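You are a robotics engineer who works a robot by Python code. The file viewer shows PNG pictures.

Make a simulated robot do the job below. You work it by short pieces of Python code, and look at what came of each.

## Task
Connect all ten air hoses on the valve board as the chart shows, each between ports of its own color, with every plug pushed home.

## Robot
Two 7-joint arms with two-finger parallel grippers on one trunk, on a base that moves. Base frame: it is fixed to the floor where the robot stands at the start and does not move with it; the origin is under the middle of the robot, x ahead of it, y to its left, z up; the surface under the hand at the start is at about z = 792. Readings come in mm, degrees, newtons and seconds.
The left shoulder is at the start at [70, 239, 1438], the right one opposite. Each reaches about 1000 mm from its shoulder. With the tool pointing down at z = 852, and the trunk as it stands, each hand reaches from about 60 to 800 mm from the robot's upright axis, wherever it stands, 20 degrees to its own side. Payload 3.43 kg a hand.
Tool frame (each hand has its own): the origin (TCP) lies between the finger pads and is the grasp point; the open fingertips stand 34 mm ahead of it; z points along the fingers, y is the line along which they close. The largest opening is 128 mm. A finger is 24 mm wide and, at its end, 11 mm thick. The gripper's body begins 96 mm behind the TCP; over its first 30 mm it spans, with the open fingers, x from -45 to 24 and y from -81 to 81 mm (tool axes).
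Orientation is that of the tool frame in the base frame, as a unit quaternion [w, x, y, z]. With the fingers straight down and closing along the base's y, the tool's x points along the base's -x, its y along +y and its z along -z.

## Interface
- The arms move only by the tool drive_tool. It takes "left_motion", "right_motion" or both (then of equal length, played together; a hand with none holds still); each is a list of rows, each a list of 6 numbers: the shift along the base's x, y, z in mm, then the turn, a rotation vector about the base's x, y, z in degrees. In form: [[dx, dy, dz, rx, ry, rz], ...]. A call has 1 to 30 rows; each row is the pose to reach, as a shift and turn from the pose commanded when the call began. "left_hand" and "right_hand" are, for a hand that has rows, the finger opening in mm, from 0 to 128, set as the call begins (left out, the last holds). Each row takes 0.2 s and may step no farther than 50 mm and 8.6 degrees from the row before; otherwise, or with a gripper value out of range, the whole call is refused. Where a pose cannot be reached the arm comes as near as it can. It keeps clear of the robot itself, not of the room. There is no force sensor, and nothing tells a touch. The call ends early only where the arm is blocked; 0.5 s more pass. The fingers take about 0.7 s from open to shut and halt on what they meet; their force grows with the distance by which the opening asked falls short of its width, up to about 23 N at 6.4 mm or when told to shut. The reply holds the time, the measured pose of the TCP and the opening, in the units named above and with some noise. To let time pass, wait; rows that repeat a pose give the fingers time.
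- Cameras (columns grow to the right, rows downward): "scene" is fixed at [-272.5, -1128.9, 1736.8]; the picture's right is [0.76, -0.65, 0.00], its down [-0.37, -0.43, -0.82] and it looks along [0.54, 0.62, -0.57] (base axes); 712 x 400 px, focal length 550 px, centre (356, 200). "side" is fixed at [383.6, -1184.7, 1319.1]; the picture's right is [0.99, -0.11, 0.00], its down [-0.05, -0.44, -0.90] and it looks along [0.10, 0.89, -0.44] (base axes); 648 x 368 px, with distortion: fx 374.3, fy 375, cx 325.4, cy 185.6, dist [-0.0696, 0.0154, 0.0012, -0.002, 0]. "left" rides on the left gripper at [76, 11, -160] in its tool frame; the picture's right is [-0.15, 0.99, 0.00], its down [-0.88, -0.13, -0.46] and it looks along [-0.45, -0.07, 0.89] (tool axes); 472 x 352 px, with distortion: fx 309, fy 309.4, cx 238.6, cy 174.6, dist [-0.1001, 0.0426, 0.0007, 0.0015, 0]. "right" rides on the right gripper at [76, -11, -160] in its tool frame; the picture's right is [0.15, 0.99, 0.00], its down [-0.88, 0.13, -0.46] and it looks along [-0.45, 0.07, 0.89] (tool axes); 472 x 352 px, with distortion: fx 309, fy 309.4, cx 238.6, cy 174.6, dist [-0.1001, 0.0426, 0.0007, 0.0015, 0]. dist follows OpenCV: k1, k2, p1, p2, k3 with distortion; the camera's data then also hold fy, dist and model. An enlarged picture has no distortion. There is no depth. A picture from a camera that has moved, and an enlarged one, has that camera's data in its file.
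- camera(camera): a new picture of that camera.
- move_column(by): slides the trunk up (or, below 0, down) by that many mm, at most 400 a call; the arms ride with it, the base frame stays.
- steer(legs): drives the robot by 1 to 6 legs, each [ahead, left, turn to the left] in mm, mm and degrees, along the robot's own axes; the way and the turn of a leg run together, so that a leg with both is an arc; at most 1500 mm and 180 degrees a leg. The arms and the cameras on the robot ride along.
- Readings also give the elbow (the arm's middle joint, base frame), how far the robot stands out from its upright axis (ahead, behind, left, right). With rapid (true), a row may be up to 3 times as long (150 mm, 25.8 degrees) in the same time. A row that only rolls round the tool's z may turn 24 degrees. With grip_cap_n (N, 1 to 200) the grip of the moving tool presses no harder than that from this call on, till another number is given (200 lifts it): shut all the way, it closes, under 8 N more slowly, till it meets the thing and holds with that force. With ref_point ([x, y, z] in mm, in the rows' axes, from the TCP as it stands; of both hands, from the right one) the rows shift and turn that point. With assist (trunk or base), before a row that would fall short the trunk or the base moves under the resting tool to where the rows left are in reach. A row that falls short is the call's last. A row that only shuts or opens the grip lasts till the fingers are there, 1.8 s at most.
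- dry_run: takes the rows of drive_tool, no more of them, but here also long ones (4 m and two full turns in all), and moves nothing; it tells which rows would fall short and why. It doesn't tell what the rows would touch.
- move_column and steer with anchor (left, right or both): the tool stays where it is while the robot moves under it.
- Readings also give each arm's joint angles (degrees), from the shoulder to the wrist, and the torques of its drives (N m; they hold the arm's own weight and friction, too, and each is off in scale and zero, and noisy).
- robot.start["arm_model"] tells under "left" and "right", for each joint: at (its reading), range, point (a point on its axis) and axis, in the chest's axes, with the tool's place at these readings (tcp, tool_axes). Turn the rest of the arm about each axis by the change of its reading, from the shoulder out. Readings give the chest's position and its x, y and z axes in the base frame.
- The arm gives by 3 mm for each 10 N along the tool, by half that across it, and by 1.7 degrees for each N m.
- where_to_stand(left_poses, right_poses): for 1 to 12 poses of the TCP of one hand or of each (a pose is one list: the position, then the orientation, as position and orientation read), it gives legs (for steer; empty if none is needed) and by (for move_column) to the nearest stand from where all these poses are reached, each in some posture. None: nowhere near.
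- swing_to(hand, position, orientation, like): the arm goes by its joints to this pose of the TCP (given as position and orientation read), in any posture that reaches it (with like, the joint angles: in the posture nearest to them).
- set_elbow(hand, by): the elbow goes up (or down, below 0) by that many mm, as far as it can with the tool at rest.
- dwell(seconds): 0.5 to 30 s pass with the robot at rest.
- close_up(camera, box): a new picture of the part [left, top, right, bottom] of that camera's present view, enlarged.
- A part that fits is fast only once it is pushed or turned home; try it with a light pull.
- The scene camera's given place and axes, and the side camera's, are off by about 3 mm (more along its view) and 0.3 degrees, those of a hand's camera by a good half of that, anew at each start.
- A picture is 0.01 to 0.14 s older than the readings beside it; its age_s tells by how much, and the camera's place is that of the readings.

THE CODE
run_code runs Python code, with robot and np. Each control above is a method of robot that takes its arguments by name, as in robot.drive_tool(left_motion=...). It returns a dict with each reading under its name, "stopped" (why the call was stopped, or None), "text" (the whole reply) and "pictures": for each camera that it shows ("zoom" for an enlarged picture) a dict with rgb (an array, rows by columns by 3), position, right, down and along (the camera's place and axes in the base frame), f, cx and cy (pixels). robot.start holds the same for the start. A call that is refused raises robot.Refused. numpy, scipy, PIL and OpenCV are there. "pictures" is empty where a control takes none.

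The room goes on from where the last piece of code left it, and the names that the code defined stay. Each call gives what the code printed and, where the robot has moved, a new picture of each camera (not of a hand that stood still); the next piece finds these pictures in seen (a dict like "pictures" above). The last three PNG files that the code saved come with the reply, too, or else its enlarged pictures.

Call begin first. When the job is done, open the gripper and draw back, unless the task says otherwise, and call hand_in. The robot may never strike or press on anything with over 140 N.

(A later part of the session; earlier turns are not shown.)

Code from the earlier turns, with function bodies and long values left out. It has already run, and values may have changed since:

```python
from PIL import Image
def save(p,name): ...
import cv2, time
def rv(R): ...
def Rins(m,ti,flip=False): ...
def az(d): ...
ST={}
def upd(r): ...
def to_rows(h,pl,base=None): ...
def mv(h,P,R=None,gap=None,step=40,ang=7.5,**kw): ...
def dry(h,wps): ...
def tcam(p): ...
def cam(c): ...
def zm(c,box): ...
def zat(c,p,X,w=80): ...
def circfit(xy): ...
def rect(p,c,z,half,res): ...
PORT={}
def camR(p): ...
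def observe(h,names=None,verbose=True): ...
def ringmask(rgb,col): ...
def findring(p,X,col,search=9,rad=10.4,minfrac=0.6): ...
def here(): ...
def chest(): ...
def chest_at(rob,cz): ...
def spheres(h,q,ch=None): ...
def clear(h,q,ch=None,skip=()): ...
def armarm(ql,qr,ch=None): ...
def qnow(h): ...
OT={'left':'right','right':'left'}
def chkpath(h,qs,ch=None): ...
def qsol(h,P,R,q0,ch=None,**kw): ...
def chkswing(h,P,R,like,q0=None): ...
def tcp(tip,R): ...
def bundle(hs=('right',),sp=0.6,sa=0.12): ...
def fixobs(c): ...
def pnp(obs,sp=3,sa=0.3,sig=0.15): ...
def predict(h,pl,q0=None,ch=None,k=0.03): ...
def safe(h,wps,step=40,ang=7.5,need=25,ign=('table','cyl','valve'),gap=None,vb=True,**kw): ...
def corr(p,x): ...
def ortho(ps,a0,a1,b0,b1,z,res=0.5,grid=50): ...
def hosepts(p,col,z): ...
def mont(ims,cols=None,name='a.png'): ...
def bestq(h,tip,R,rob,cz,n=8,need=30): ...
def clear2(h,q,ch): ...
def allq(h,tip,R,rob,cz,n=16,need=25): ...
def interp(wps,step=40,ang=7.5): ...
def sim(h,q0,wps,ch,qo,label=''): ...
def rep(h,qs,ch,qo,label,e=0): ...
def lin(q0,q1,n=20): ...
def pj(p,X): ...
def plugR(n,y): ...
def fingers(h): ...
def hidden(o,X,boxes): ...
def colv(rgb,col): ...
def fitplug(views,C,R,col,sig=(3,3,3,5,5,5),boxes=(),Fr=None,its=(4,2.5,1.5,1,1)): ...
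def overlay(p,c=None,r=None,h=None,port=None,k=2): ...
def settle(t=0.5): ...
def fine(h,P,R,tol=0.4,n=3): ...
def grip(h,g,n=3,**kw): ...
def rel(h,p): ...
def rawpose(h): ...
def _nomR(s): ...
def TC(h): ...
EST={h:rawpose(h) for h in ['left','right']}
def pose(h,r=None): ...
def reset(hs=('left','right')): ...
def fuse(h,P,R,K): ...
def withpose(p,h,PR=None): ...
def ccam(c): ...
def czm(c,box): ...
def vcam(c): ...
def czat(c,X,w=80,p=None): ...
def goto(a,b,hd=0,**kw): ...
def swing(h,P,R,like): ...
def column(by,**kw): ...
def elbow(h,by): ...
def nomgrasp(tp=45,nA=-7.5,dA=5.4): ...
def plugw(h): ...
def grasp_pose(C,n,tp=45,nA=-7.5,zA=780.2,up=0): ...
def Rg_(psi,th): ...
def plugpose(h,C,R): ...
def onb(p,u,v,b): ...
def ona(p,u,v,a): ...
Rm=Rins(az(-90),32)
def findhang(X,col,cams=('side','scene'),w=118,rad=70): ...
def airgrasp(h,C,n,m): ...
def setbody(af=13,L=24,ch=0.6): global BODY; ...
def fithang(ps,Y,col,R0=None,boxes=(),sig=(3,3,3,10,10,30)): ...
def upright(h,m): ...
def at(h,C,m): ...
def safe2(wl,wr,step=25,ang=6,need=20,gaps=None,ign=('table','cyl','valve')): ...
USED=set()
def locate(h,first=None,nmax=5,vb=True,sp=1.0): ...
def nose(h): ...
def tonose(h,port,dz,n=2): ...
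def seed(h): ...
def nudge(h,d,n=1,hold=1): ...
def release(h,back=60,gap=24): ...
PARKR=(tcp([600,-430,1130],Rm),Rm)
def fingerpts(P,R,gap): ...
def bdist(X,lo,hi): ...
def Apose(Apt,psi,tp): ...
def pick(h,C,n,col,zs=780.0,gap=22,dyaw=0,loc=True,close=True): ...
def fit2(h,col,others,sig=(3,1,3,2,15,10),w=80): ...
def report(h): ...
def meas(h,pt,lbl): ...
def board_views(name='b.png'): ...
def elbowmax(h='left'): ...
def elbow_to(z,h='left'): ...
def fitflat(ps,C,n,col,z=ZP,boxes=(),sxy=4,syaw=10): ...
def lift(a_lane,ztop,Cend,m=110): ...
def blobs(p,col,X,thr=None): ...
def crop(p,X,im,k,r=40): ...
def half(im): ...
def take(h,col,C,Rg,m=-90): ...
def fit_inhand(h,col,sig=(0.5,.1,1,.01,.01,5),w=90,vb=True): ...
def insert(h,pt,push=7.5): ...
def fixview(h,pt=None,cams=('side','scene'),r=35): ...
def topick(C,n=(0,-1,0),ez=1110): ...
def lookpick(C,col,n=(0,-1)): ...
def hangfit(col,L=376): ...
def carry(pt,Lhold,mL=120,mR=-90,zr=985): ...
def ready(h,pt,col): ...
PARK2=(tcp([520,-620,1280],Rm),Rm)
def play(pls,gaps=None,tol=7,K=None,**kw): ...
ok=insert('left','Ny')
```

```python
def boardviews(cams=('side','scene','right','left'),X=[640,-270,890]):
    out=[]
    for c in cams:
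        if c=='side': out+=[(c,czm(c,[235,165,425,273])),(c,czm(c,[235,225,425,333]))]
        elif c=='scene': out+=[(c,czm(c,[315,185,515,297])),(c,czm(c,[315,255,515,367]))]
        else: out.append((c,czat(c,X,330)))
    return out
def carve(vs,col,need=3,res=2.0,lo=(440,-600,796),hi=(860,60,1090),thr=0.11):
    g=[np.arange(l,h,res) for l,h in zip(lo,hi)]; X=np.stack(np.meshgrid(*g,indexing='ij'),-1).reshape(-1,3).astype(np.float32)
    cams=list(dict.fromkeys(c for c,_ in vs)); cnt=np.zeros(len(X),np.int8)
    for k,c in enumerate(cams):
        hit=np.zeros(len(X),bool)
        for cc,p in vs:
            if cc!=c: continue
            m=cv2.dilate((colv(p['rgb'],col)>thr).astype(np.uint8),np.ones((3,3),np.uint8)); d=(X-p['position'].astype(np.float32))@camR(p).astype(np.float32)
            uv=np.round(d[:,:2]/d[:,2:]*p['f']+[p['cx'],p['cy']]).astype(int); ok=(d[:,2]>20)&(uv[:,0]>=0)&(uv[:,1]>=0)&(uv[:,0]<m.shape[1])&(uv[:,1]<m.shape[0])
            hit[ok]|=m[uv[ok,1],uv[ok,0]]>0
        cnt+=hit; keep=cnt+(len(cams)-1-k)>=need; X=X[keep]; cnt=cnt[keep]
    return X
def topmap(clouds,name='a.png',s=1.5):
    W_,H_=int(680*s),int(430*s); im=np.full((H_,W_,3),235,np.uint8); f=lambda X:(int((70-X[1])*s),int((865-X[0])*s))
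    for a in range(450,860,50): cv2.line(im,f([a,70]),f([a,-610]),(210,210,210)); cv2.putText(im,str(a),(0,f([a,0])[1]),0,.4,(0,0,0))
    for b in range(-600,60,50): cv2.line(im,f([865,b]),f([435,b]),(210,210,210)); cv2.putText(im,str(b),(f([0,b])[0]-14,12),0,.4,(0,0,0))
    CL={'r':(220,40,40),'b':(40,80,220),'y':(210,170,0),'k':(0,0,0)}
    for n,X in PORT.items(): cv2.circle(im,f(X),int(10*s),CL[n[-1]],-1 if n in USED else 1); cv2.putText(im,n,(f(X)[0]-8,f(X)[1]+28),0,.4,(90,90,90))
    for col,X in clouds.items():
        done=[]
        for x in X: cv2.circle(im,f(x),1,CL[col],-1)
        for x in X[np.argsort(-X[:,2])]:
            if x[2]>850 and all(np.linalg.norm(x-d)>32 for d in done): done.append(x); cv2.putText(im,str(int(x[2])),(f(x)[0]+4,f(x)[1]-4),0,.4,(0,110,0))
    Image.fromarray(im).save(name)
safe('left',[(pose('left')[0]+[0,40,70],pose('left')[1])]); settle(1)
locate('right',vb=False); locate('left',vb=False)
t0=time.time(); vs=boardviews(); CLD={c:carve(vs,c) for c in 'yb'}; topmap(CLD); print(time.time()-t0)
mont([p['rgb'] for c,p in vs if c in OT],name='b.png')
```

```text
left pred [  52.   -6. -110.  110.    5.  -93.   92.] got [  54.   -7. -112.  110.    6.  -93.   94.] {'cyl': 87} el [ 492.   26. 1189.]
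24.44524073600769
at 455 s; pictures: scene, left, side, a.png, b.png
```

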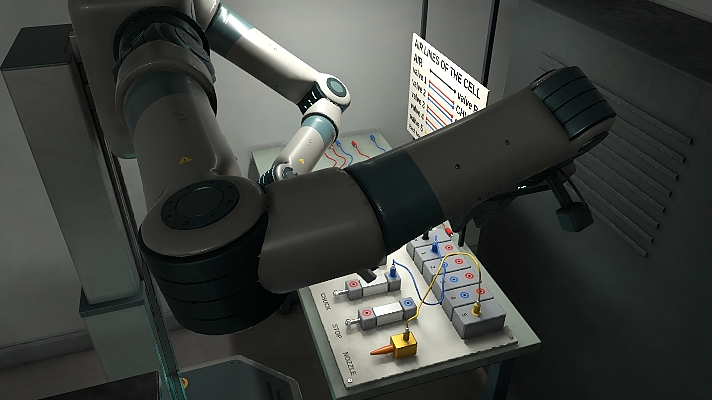

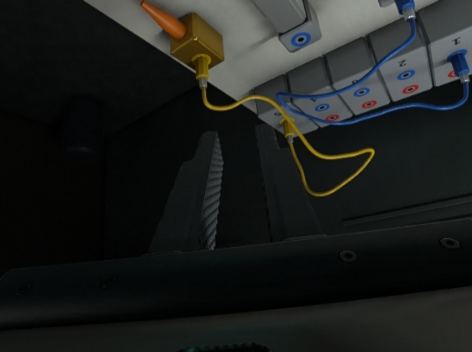

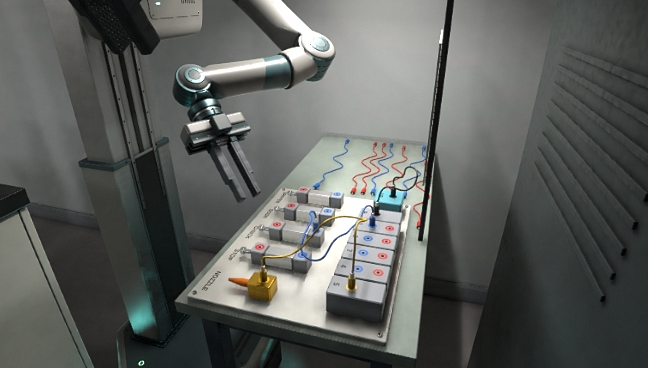

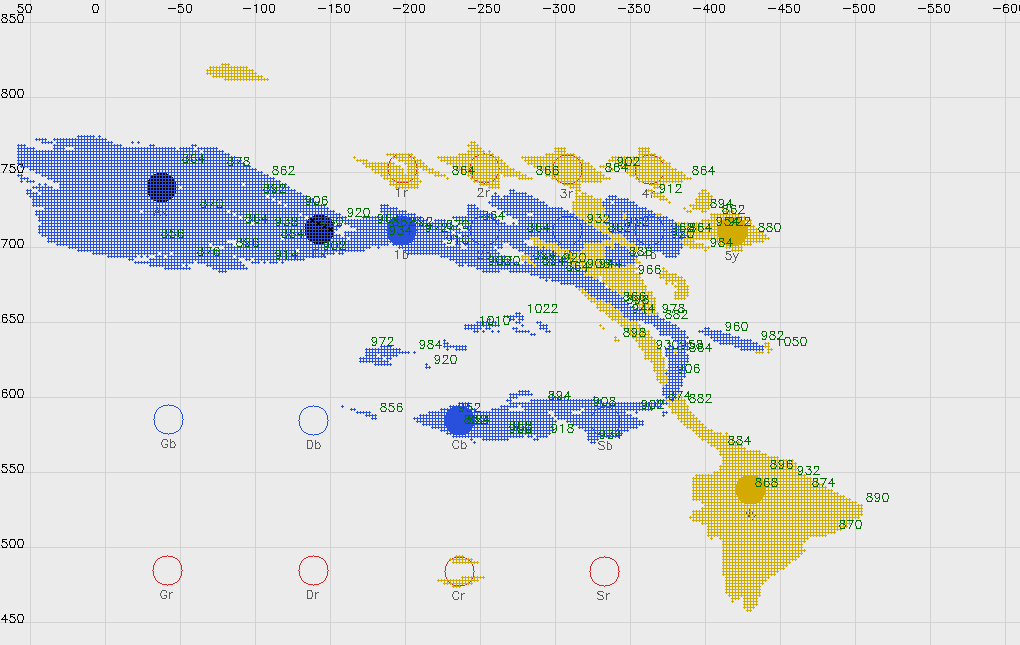

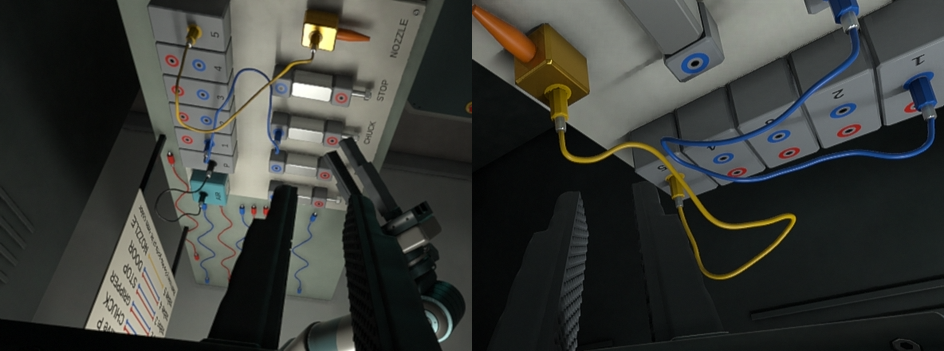

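```python
def colv(rgb,col):
    f=cv2.GaussianBlur(rgb.astype(np.float32),(0,0),0.8); r,g,b=f[...,0],f[...,1],f[...,2]; s=r+g+b+30
    if col=='r': return (r-g)/s
    if col=='b': return (b-r)/s
    if col=='y': return ((r+g)/2-b)/s
    if col=='k': return -np.log(s)/3
    if col=='Y': return np.minimum((g-b)/s,(g/(r+1)-0.5))
    if col=='B': return np.minimum((b-r)/s,(b-g)/s*2)
    if col=='R': return (r-g)/s-0.1
def hosemap(cols='YBR',need=4,vs=None,res=2.5):
    vs=vs or boardviews(); c={k.lower():carve(vs,k,need,res,lo=(450,-600,848),hi=(850,60,1080),thr=0.1) for k in cols}; topmap(c); return c,vs
CLD,_=hosemap('YB',4,vs)
```

```text
at 455 s; pictures: a.png
```

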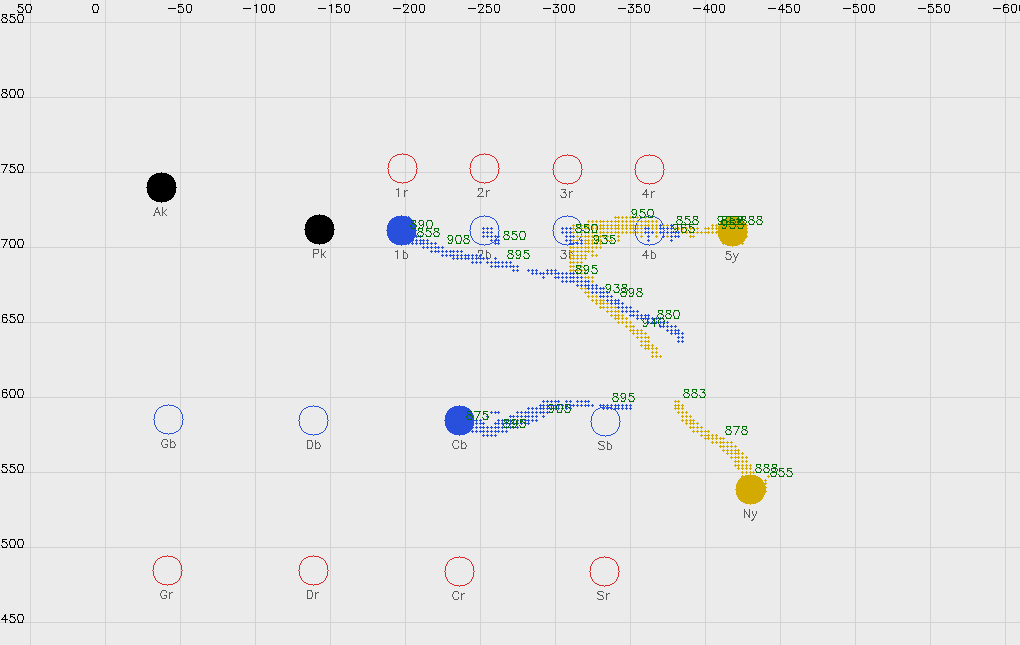

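```python
Yc=CLD['y']; sel=Yc[(Yc[:,1]>-322)&(Yc[:,0]>685)&(Yc[:,0]<708)]; Xp=sel.mean(0); print(Xp,sel.std(0))
safe('left',[(tcp([540,-120,1020],Rg_(140,-40)),Rg_(140,-40))])
Rq=Rins(az(-170),12)
ok=safe('right',[(tcp([640,-450,1180],Rins(az(-130),20)),Rins(az(-130),20)),(tcp(Xp+[0,0,110],Rq),Rq),(tcp(Xp+[0,0,25],Rq),Rq)],gap=36); settle(); locate('right')
z=czat('right',Xp,220); im=overlay(z,None,None,'right'); u=(pj(z,Xp)[0]*2).astype(int); cv2.circle(im,tuple(u.tolist()),6,(255,0,255),1); Image.fromarray(im).save('a.png')
```

```text
[ 698.6  -314.24  928.9 ] [6.44 3.23 2.76]
left pred [  69.   32. -113.  138.   12.  -73.   82.] got [  71.   31. -117.  138.   10.  -72.   85.] {} el [ 519.  302. 1308.]
right pred [ 47.  35. -64. 103.  48. -87.  48.] got [ 43.  34. -58. 103.  44. -90.  45.] {'valve': 110} el [ 424. -584. 1188.]
locate right ['4b', '3b', '2b', '4r', '3r'] d [ 0.62  0.08 -0.19 -0.01 -0.02  0.01] sd [0.26 0.25 0.28] res 0.02
at 463 s; pictures: scene, right, left, side, a.png
```

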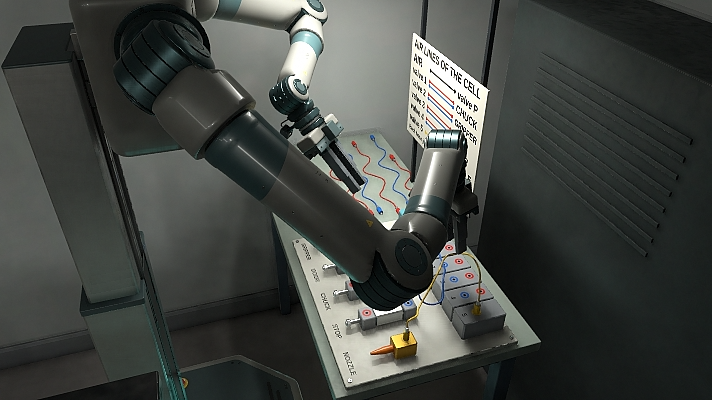

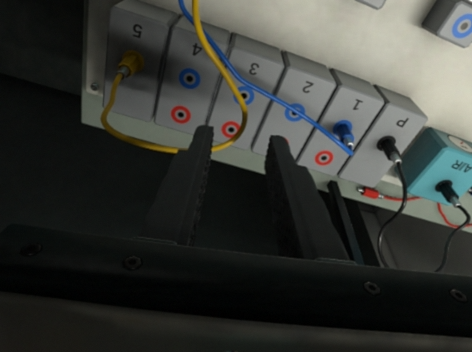

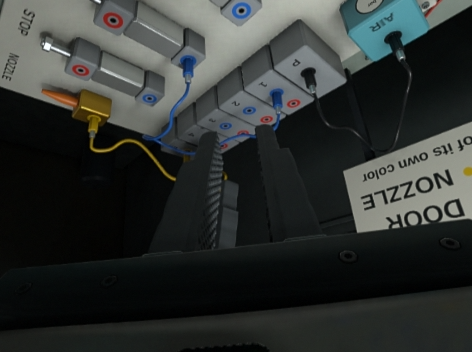

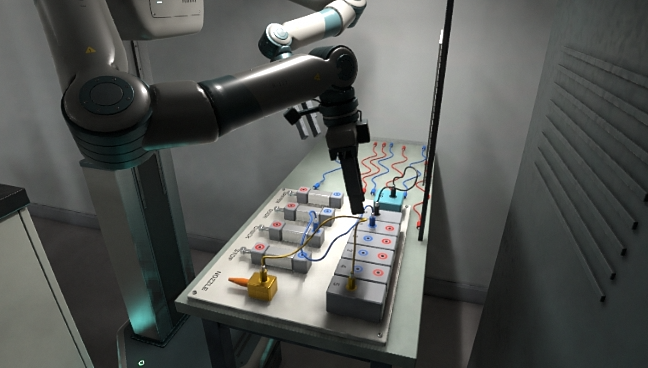

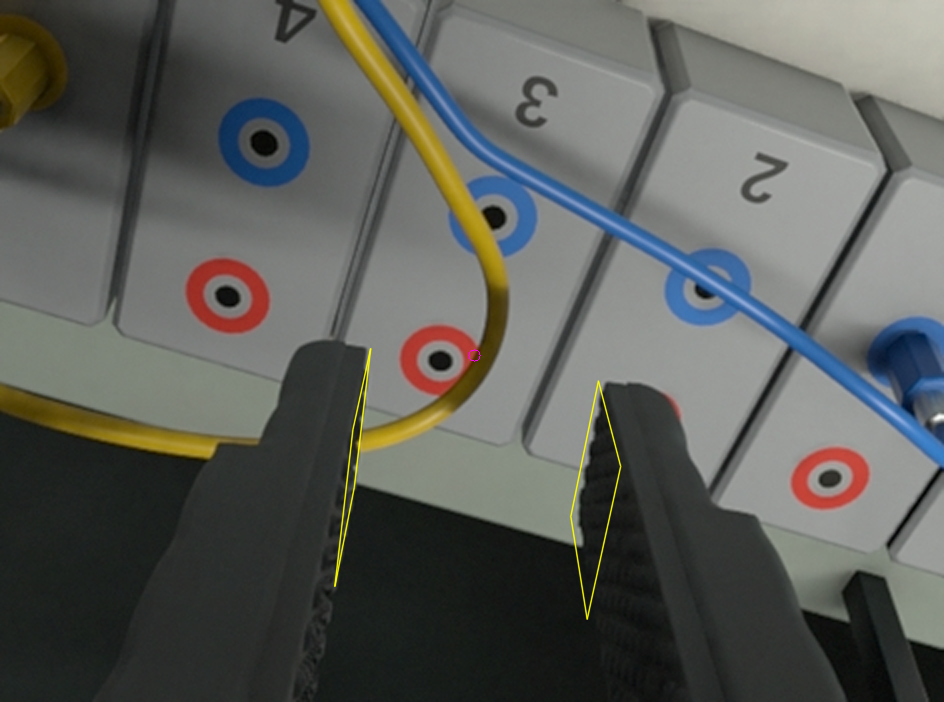

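```python
Xq=np.array([693,-312,920.])
mv('right',tcp(Xq+[0,0,25],Rq),Rq,gap=24); mv('right',tcp(Xq,Rq),Rq,step=10); grip('right',0,grip_cap_n=8); settle(); print(ST['right_finger_gap'])
i1=czat('right',Xq,200)
wps=[(tcp([690,-420+118*np.cos(t),868+125*np.sin(t)],Rq),Rq) for t in np.radians([45,70,90,110,135,160])]
ok=safe('right',wps,step=12); settle(); i2=czm('side',[200,150,440,350])
grip('right',26,grip_cap_n=200); P,R=pose('right'); mv('right',P-R[:,2]*60,R,step=15); mv('right',P-R[:,2]*60+[0,0,130],R); settle(2)
mont([i1,i2,czm('side',[200,150,440,350])])
```

```text
3.8
right pred [ 42.  55. -62.  95.  58. -68.  27.] got [ 35.  53. -51.  95.  54. -72.  24.] {'valve': 87} el [ 336. -698. 1234.]
at 480 s; pictures: scene, right, side, a.png
```

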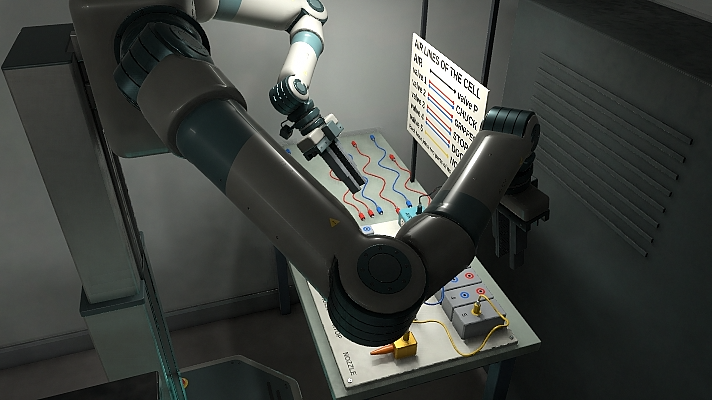

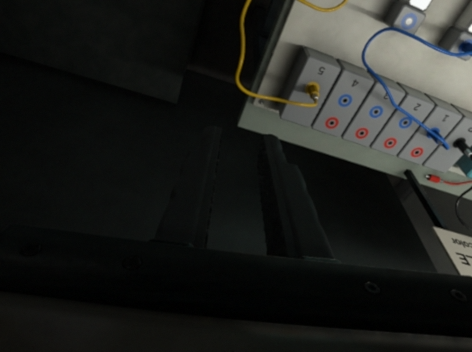

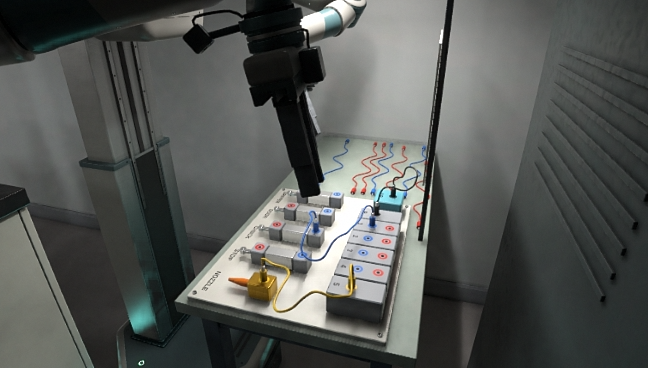

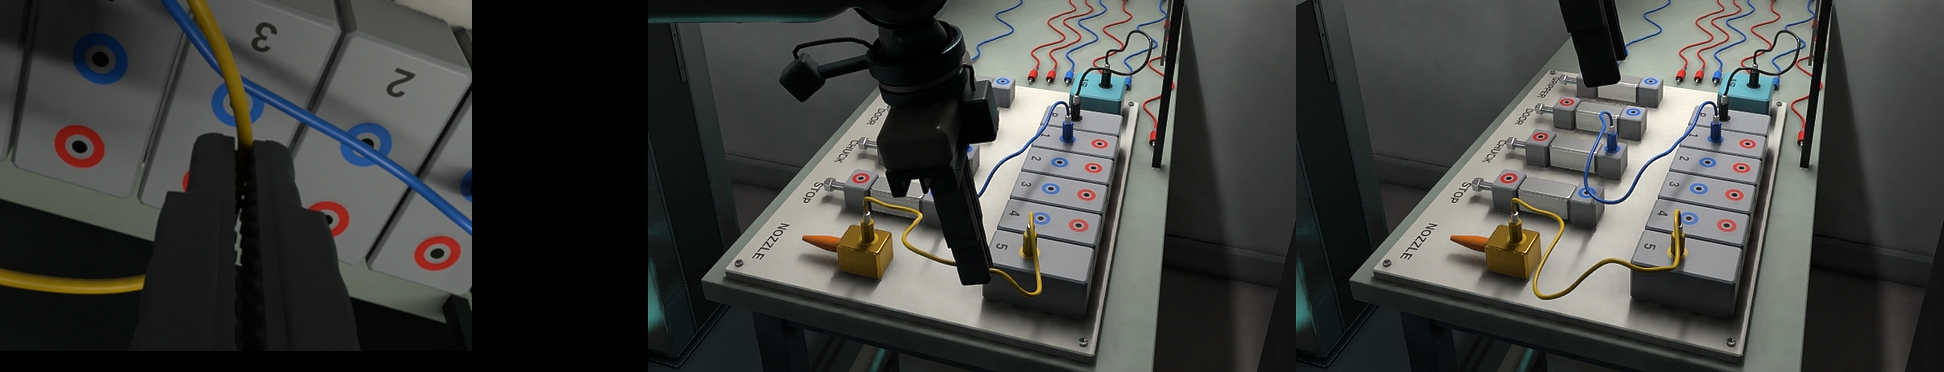

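```python
safe('right',[PARKR],gap=60)
ok=topick([488,73])
if ok:
    C,Rg,info=lookpick([488,73],'b')
    if info['inl']>0.7: ok=pick('left',C,Rg[:,2],'b'); print(ok)
```

```text
right pred [ 44.  66. -44. 112. 100. -79. -53.] got [ 42.  65. -42. 112.  99. -80. -53.] {} el [ 312. -749. 1314.]
left pred [ 70.  42. -91. 113.  93. -70. 116.] got [ 71.  42. -93. 112.  94. -69. 116.] {} el [ 479.  373. 1334.]
elbow 374 [ 387.  273. 1121.] [  31.   24.  -33.  112.   70. -115.  110.]
left pred [ -4.  38. -16. 103.  78. -74. 103.] got [ -4.  39. -17. 103.  79. -72. 103.] {'table': 78, 'cyl': 96} el [ 169.  369. 1103.]
locate left ['Gr', 'Gb'] d [-0.45  0.05 -0.95  0.02  0.02 -0.01] sd [0.26 0.31 0.4 ] res 0.02
[488.25  70.36 786.4 ] [-0.17 -0.99 -0.  ] 0.05 0.96
locate left ['Gb'] d [-0.86 -0.46  0.08 -0.   -0.   -0.03] sd [0.44 0.75 0.67] res 0.01
[488.04  70.61 786.4 ] [-0.17 -0.98 -0.  ] 0.05 0.97 [115]
resid [ 0.47 -0.26  0.  ] 0.04 0.98
gap 11.9
inhand left dx [ 0.08 -0.03  0.34  0.   -0.   -0.96] [21] 0.06 1.0
True
at 497 s; pictures: scene, right, left, side, b.png, a.png
```

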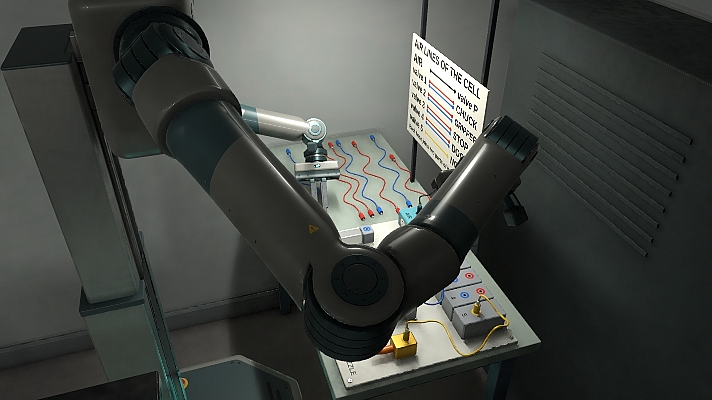

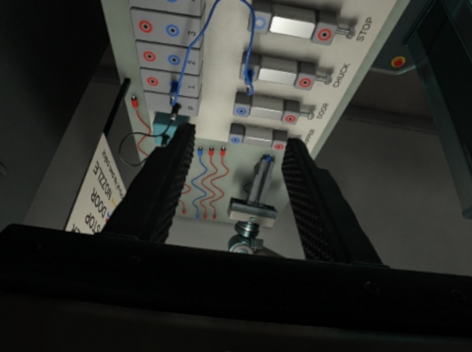

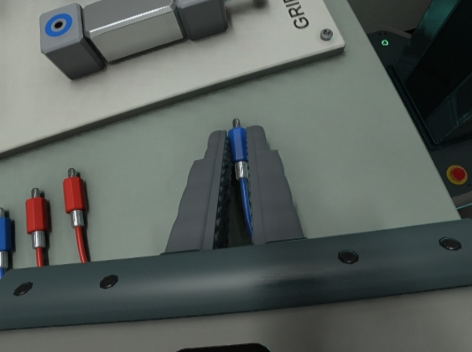

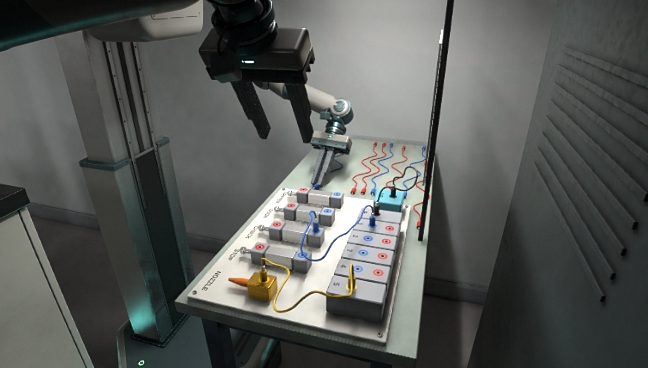

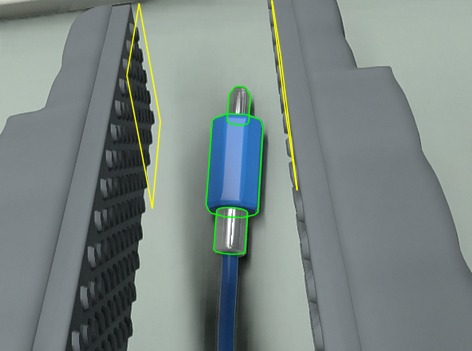

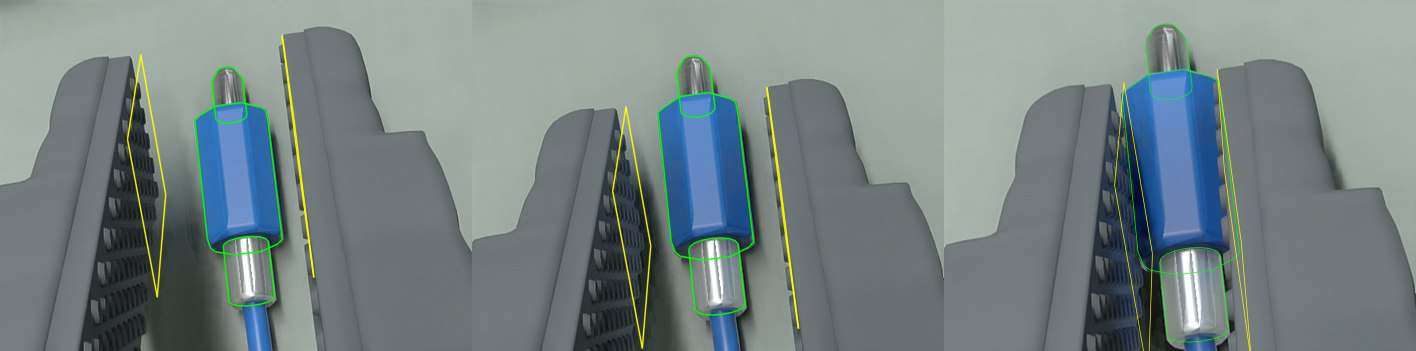

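```python
ok=lift(490,1335,[615,-30,1340]); settle(3)
if ok:
    r=hangfit('b')
    if r and r[2]['inl']>0.75: ok=take('right','b',r[0],r[1]); print(ok)
```

```text
left pred [ 59.  52. -36. 118. 123. -96. 134.] got [  55.   48.  -28.  118.  122. -100.  137.] {'wall': 39, 'table': 20, 'cyl': 85, 'lamp': 110} el [ 419.  418. 1295.]
left pred [ 76.  53. -55. 129.  95. -69.   4.] got [ 68.  50. -45. 129.  93. -76.   4.] {'wall': 56, 'lamp': 38} el [ 439.  420. 1359.]
[643.63 -48.6  966.8 ] [-0.05 -0.03 -1.  ] 0.05 0.97 0.36
locate right ['Gb', 'Gr'] d [-0.51  0.36  0.17  0.01  0.04 -0.04] sd [0.3  0.44 0.46] res 0.03
[-0.26 -0.06 -0.09] 0.09 0.81
resid [-0.17  0.59  0.56] 0.15 0.68
gap 12.6
inhand right dx [ 0.13  0.07  0.33 -0.    0.   15.11] [21] 0.04 1.0
right tilt 30.3 corners n [np.float64(-4.5), np.float64(7.6)] c [ 2.03  0.43 30.97]
True
at 529 s; pictures: scene, right, left, side, b.png, a.png
```

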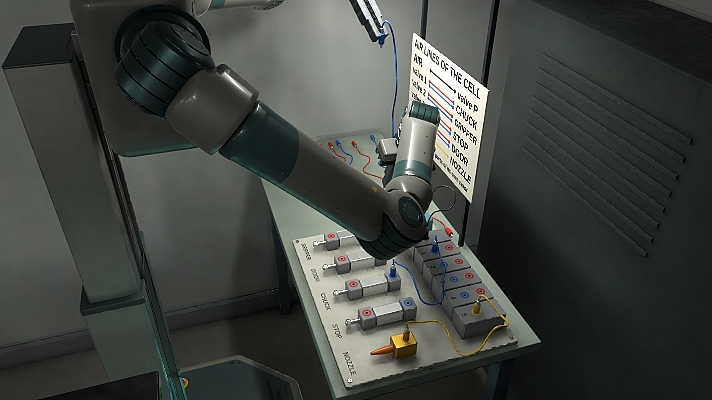

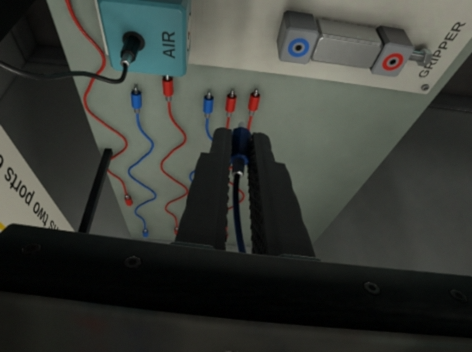

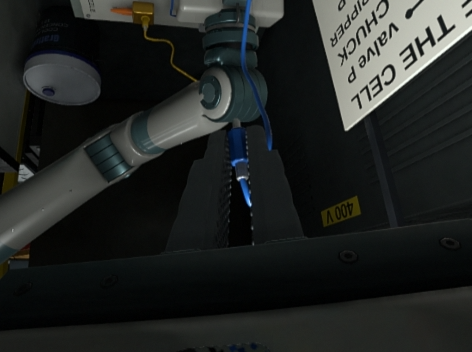

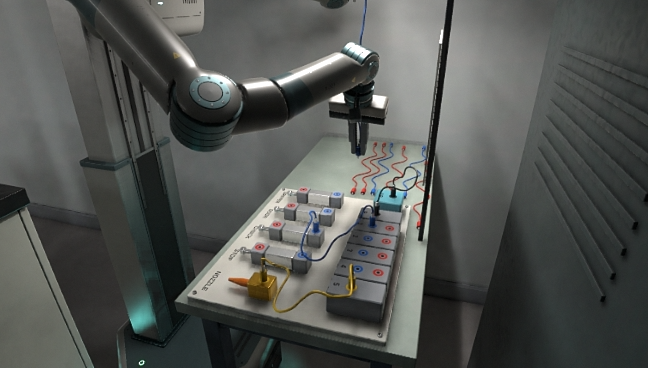

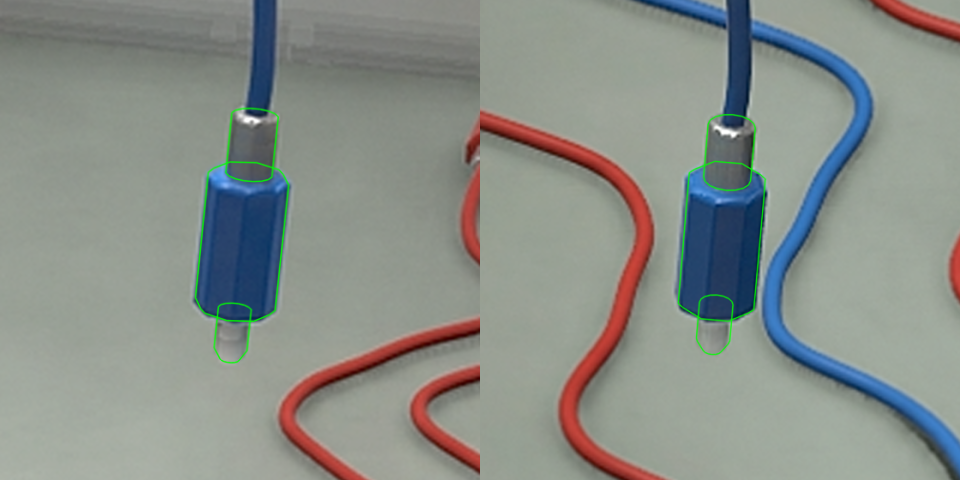

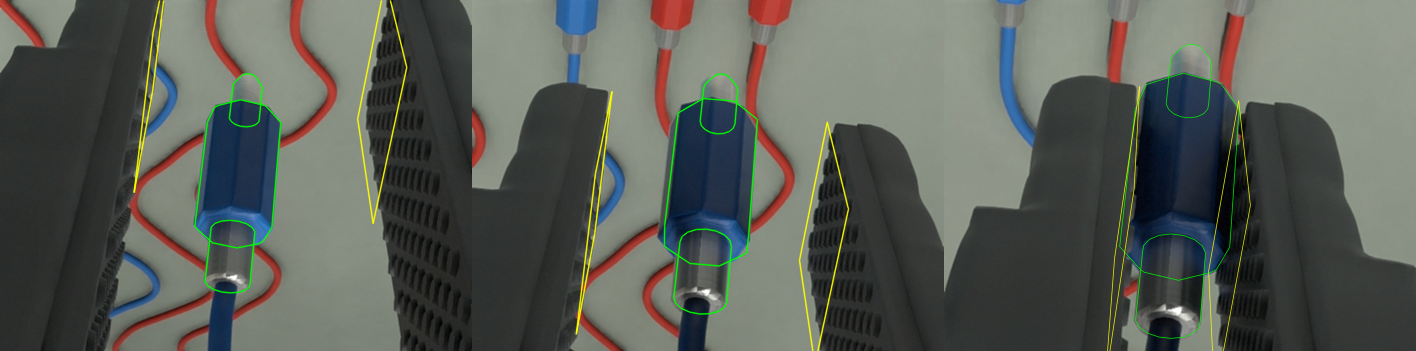

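```python
ok=carry('3b',[560,-90,1050],mL=115); ready('right','3b','b')
```

```text
{'Lwall': 65, 'Rchart': 66, 'Rpost1': 76} [ 33.  45. -60. 133.  46. -59.   9.] [ 40.  34. -55.  75.  79. -68. -66.]
locate right ['3b', '4b', '4r', '3r', 'Sb'] d [ 0.88 -0.24 -0.23  0.02 -0.01 -0.09] sd [0.08 0.14 0.15] res 0.05
inhand right dx [-0.02 -0.01 -0.    0.   -0.    1.26] [20] 0.02 1.0
right tilt 30.3 corners n [np.float64(-4.5), np.float64(7.6)] c [ 2.02  0.35 30.98]
[ 1.25 -0.48 11.61]
at 536 s; pictures: scene, right, left, side, a.png
```

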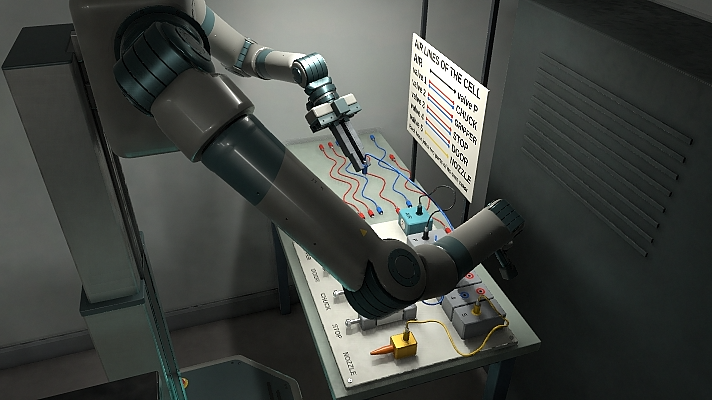

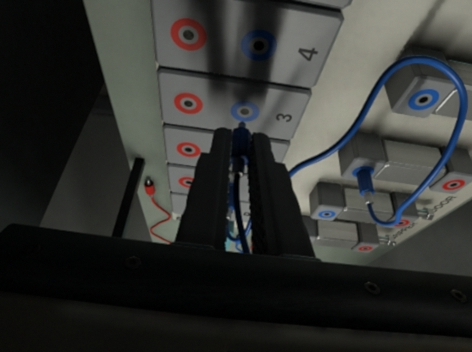

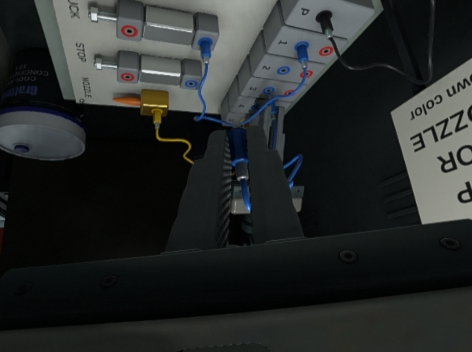

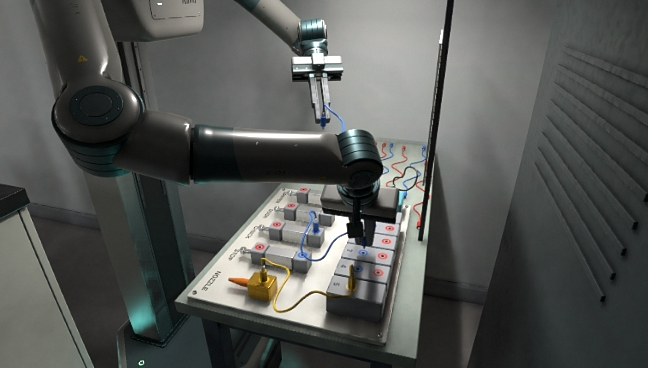

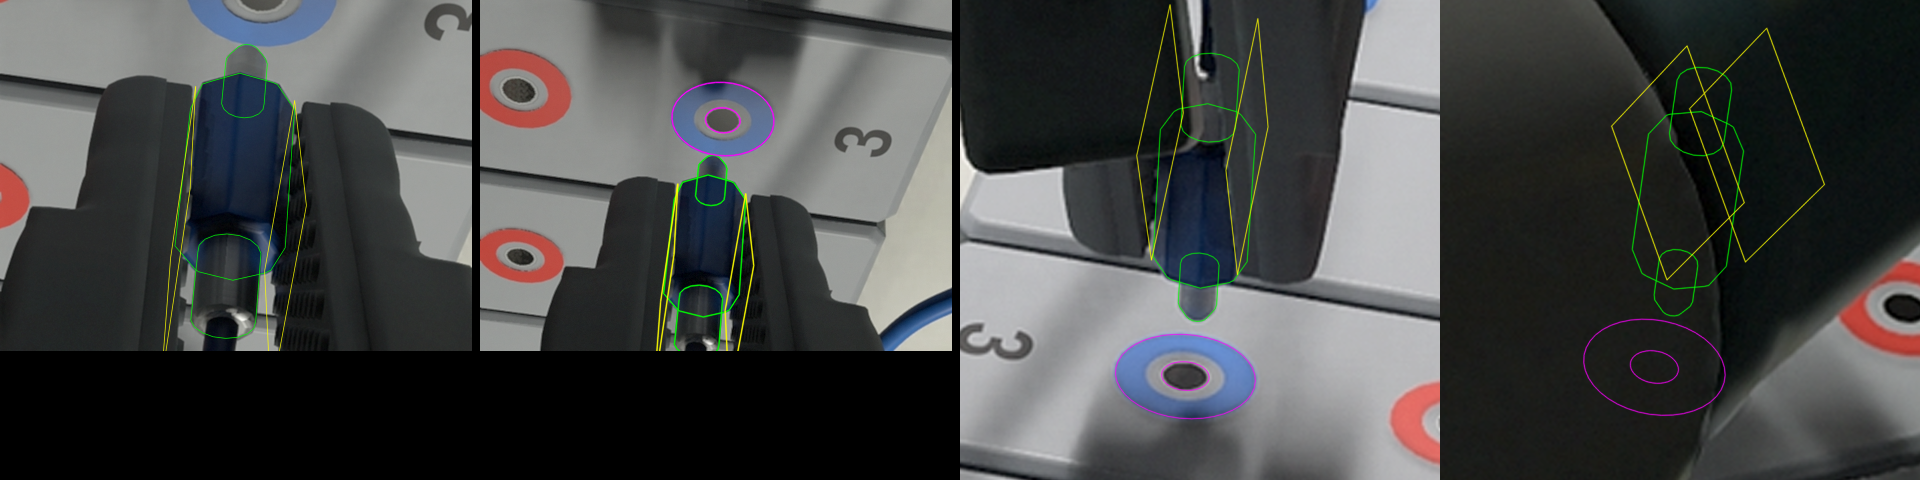

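```python
def parkright():
    P=pose('right')[0]; return safe('right',[(P+[0,-70,60],pose('right')[1]),PARK2],vb=False)
def tocyl(pt,m=175,off=(-25,0),zc=990,via=None):
    X=PORT[pt]; o=np.array([off[0],off[1],0.])
    wps=(via or [])+[at('left',np.r_[(X+o)[:2],zc],(m+140)/2 if m>140 else m),at('left',X+o+[0,0,110],m),at('left',X+o*0.7+[0,0,42],m),at('left',X+[0,0,34],m)]
    return safe('left',wps,step=20)
ok=insert('right','3b'); print(ok)
if ok:
    release('right',90); ok=parkright()
    if ok: ok=tocyl('Sb')
    if ok: ready('left','Sb','b')
save(czm('side',[200,130,440,330]),'b.png')
```

```text
locate right ['3b', '4b', '4r', '3r', 'Sb'] d [-0.41 -0.38 -0.42 -0.    0.    0.  ] sd [0.07 0.14 0.15] res 0.04
above [-0.42 -0.38  3.58]
in cmd -4.0 nose [ 0.01 -0.11 -2.  ] dtq [-0.6 -0.2 -0.8 -0.9 -0.2 -0.  -0. ]
push cmd -16.5 nose [-0.04 -0.23 -9.28] dtq [-4.7 -0.1 -4.  -3.9 -1.7  0.3 -0. ]
pull cmd -5.5 nose [-0.05 -0.01 -8.28] dtq [ 5.4 -1.   2.7  2.1  1.3  0.2 -0. ]
True
left pred [ 16. -10. -71.  82. -30. -79.  69.] got [ 26.  -7. -85.  83. -19. -84.  81.] {'table': 78, 'cyl': 29, 'valve': 95} el [ 349.   22. 1070.]
locate left ['Sb', '2b', '2r'] d [ 0.37  0.7   0.01  0.05 -0.07 -0.06] sd [0.47 0.16 0.34] res 0.06
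inhand left dx [ 0.04 -0.03 -0.07  0.    0.   -0.52] [21] 0.05 1.0
left tilt 45.0 corners n [np.float64(-8.3), np.float64(8.7)] c [-1.75 -0.71 35.45]
[ 0.84  0.2  12.36]
at 559 s; pictures: scene, right, left, side, i.png, a.png, b.png
```

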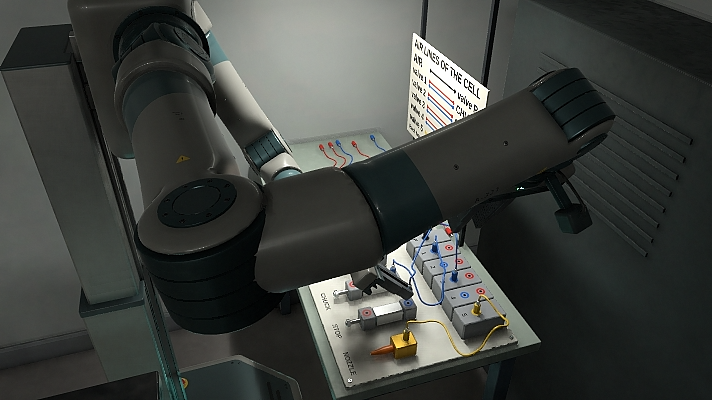

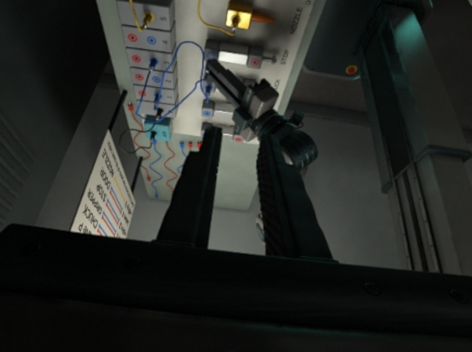

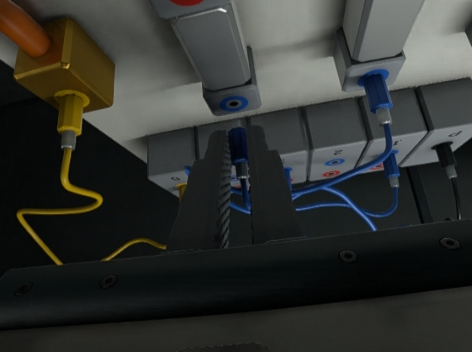

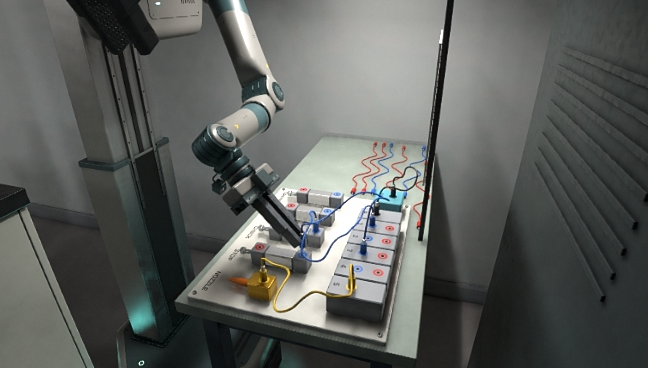

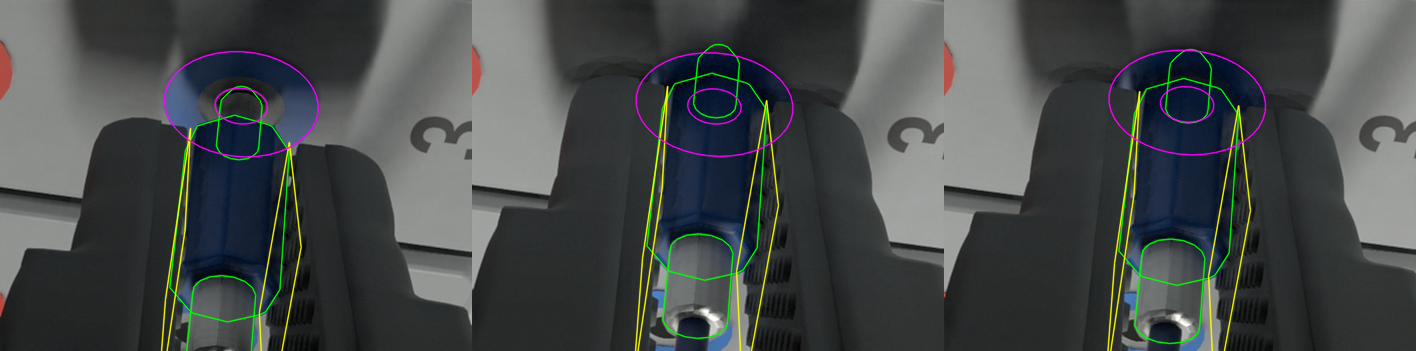

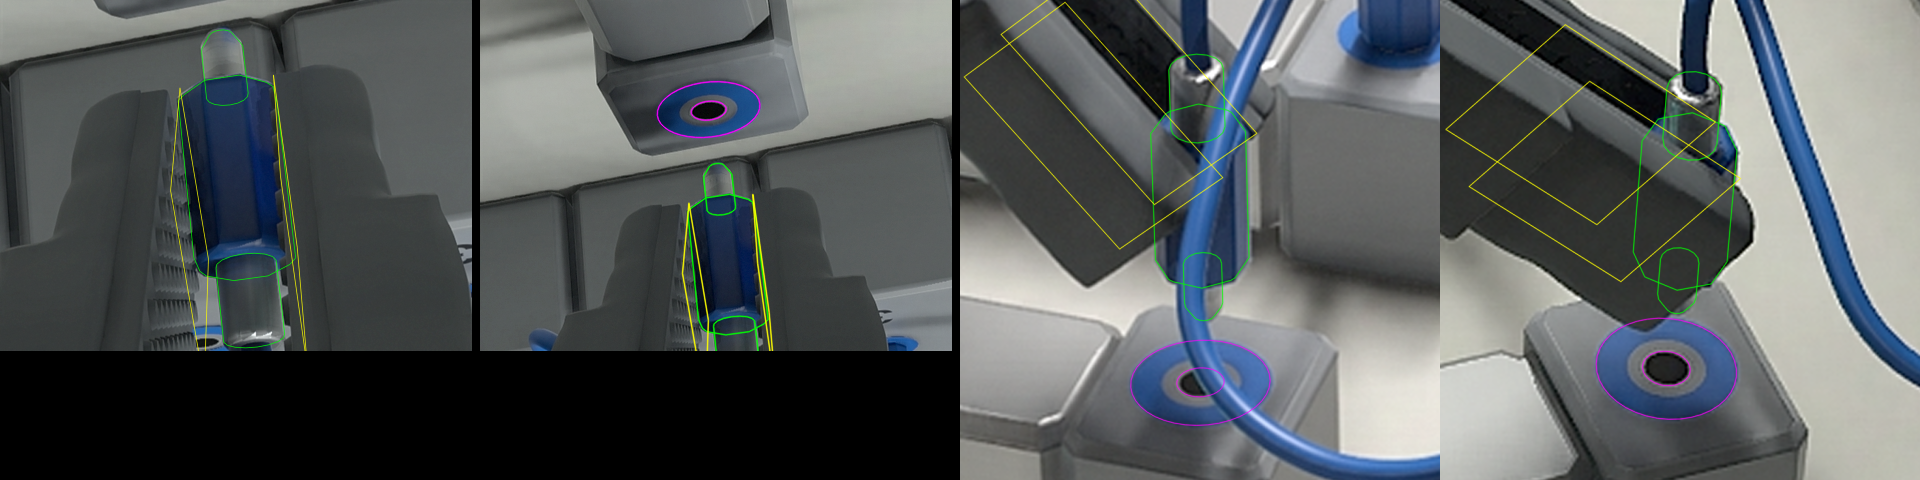

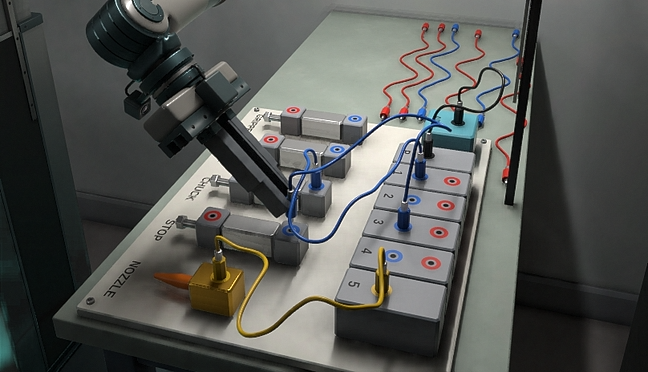

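```python
def insert(h,pt,push=7.5):
    locate(h,pt,vb=False); tonose(h,pt,4); locate(h,pt); e=nose(h)-PORT[pt]
    if np.abs(e[:2]).max()>0.7: tonose(h,pt,4,1); locate(h,pt,vb=False); e=nose(h)-PORT[pt]
    print('above',e.round(2)); t0=np.array(ST[h+'_joint torques']); USED.add(pt)
    def meas(lbl):
        settle(); seed(h); r=locate(h,sp=1.5,vb=False,nmax=4); x=nose(h)-PORT[pt]; print(lbl,'cmd',round(cz,1),'nose',x.round(2),'dtq',(np.array(ST[h+'_joint torques'])-t0).round(1)); return x[2]
    def pic(): return overlay(czat(h,PORT[pt]+[0,0,12],90),*plugw(h),h,PORT[pt],k=1)
    cz=-4.0; nudge(h,[-e[0],-e[1],cz-e[2]],4); z=meas('in'); ims=[pic()]
    if z>-0.8: print('NOT IN'); mont(ims,name='i.png'); return False
    d=-(9+push)-cz; cz+=d; nudge(h,[0,0,d],6); z=meas('push')
    if z>-8.5: cz-=2.5; nudge(h,[0,0,-2.5],2); z=meas('more')
    ims.append(pic())
    if z>-8.3: print('NOT HOME'); nudge(h,[0,0,z-cz],4); seed(h); mont(ims,name='i.png'); return False
    d=-6.3-cz; cz=-6.3; nudge(h,[0,0,d],4); z2=meas('pull'); ims.append(pic()); mont(ims,name='i.png')
    nudge(h,[0,0,-9],4); nudge(h,[0,0,5.5],3); seed(h)
    return z2<-7.6
ok=insert('left','Sb'); print(ok)
if ok:
    release('left',90); safe('left',[(pose('left')[0]+[0,60,50],Rins(az(160),45))]); settle(2)
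    locate('right',vb=False); locate('left',vb=False); CLD,vs=hosemap('B')
    mont([p['rgb'] for c,p in vs if c in OT]+[vs[0][1]['rgb']],name='b.png')
```

```text
locate left ['Sb', '2b', '2r'] d [-0.48 -0.61  0.09  0.   -0.02  0.03] sd [0.47 0.15 0.31] res 0.02
above [-0.46 -0.59  4.11]
in cmd -4.0 nose [ 0.04  0.02 -1.93] dtq [-2.5 -0.3 -0.6 -0.4  0.5 -0.1 -0. ]
push cmd -16.5 nose [-0.92  0.07 -8.43] dtq [-6.3  3.8 -2.7 -5.6  3.   0.6  0.1]
more cmd -19.0 nose [-0.51  0.1  -8.7 ] dtq [-9.   4.8 -3.  -5.9  3.9  1.   0.1]
pull cmd -6.3 nose [  1.69  -0.19 -10.03] dtq [ 4.7 -2.6  1.7  2.1 -1.8 -0.4  0.1]
True
left pred [ 27.   6. -87. 116. -14. -94.  67.] got [ 28.   6. -88. 116. -14. -94.  68.] {'cyl': 95} el [ 361.  124. 1068.]
at 575 s; pictures: scene, left, side, i.png, a.png, b.png
```

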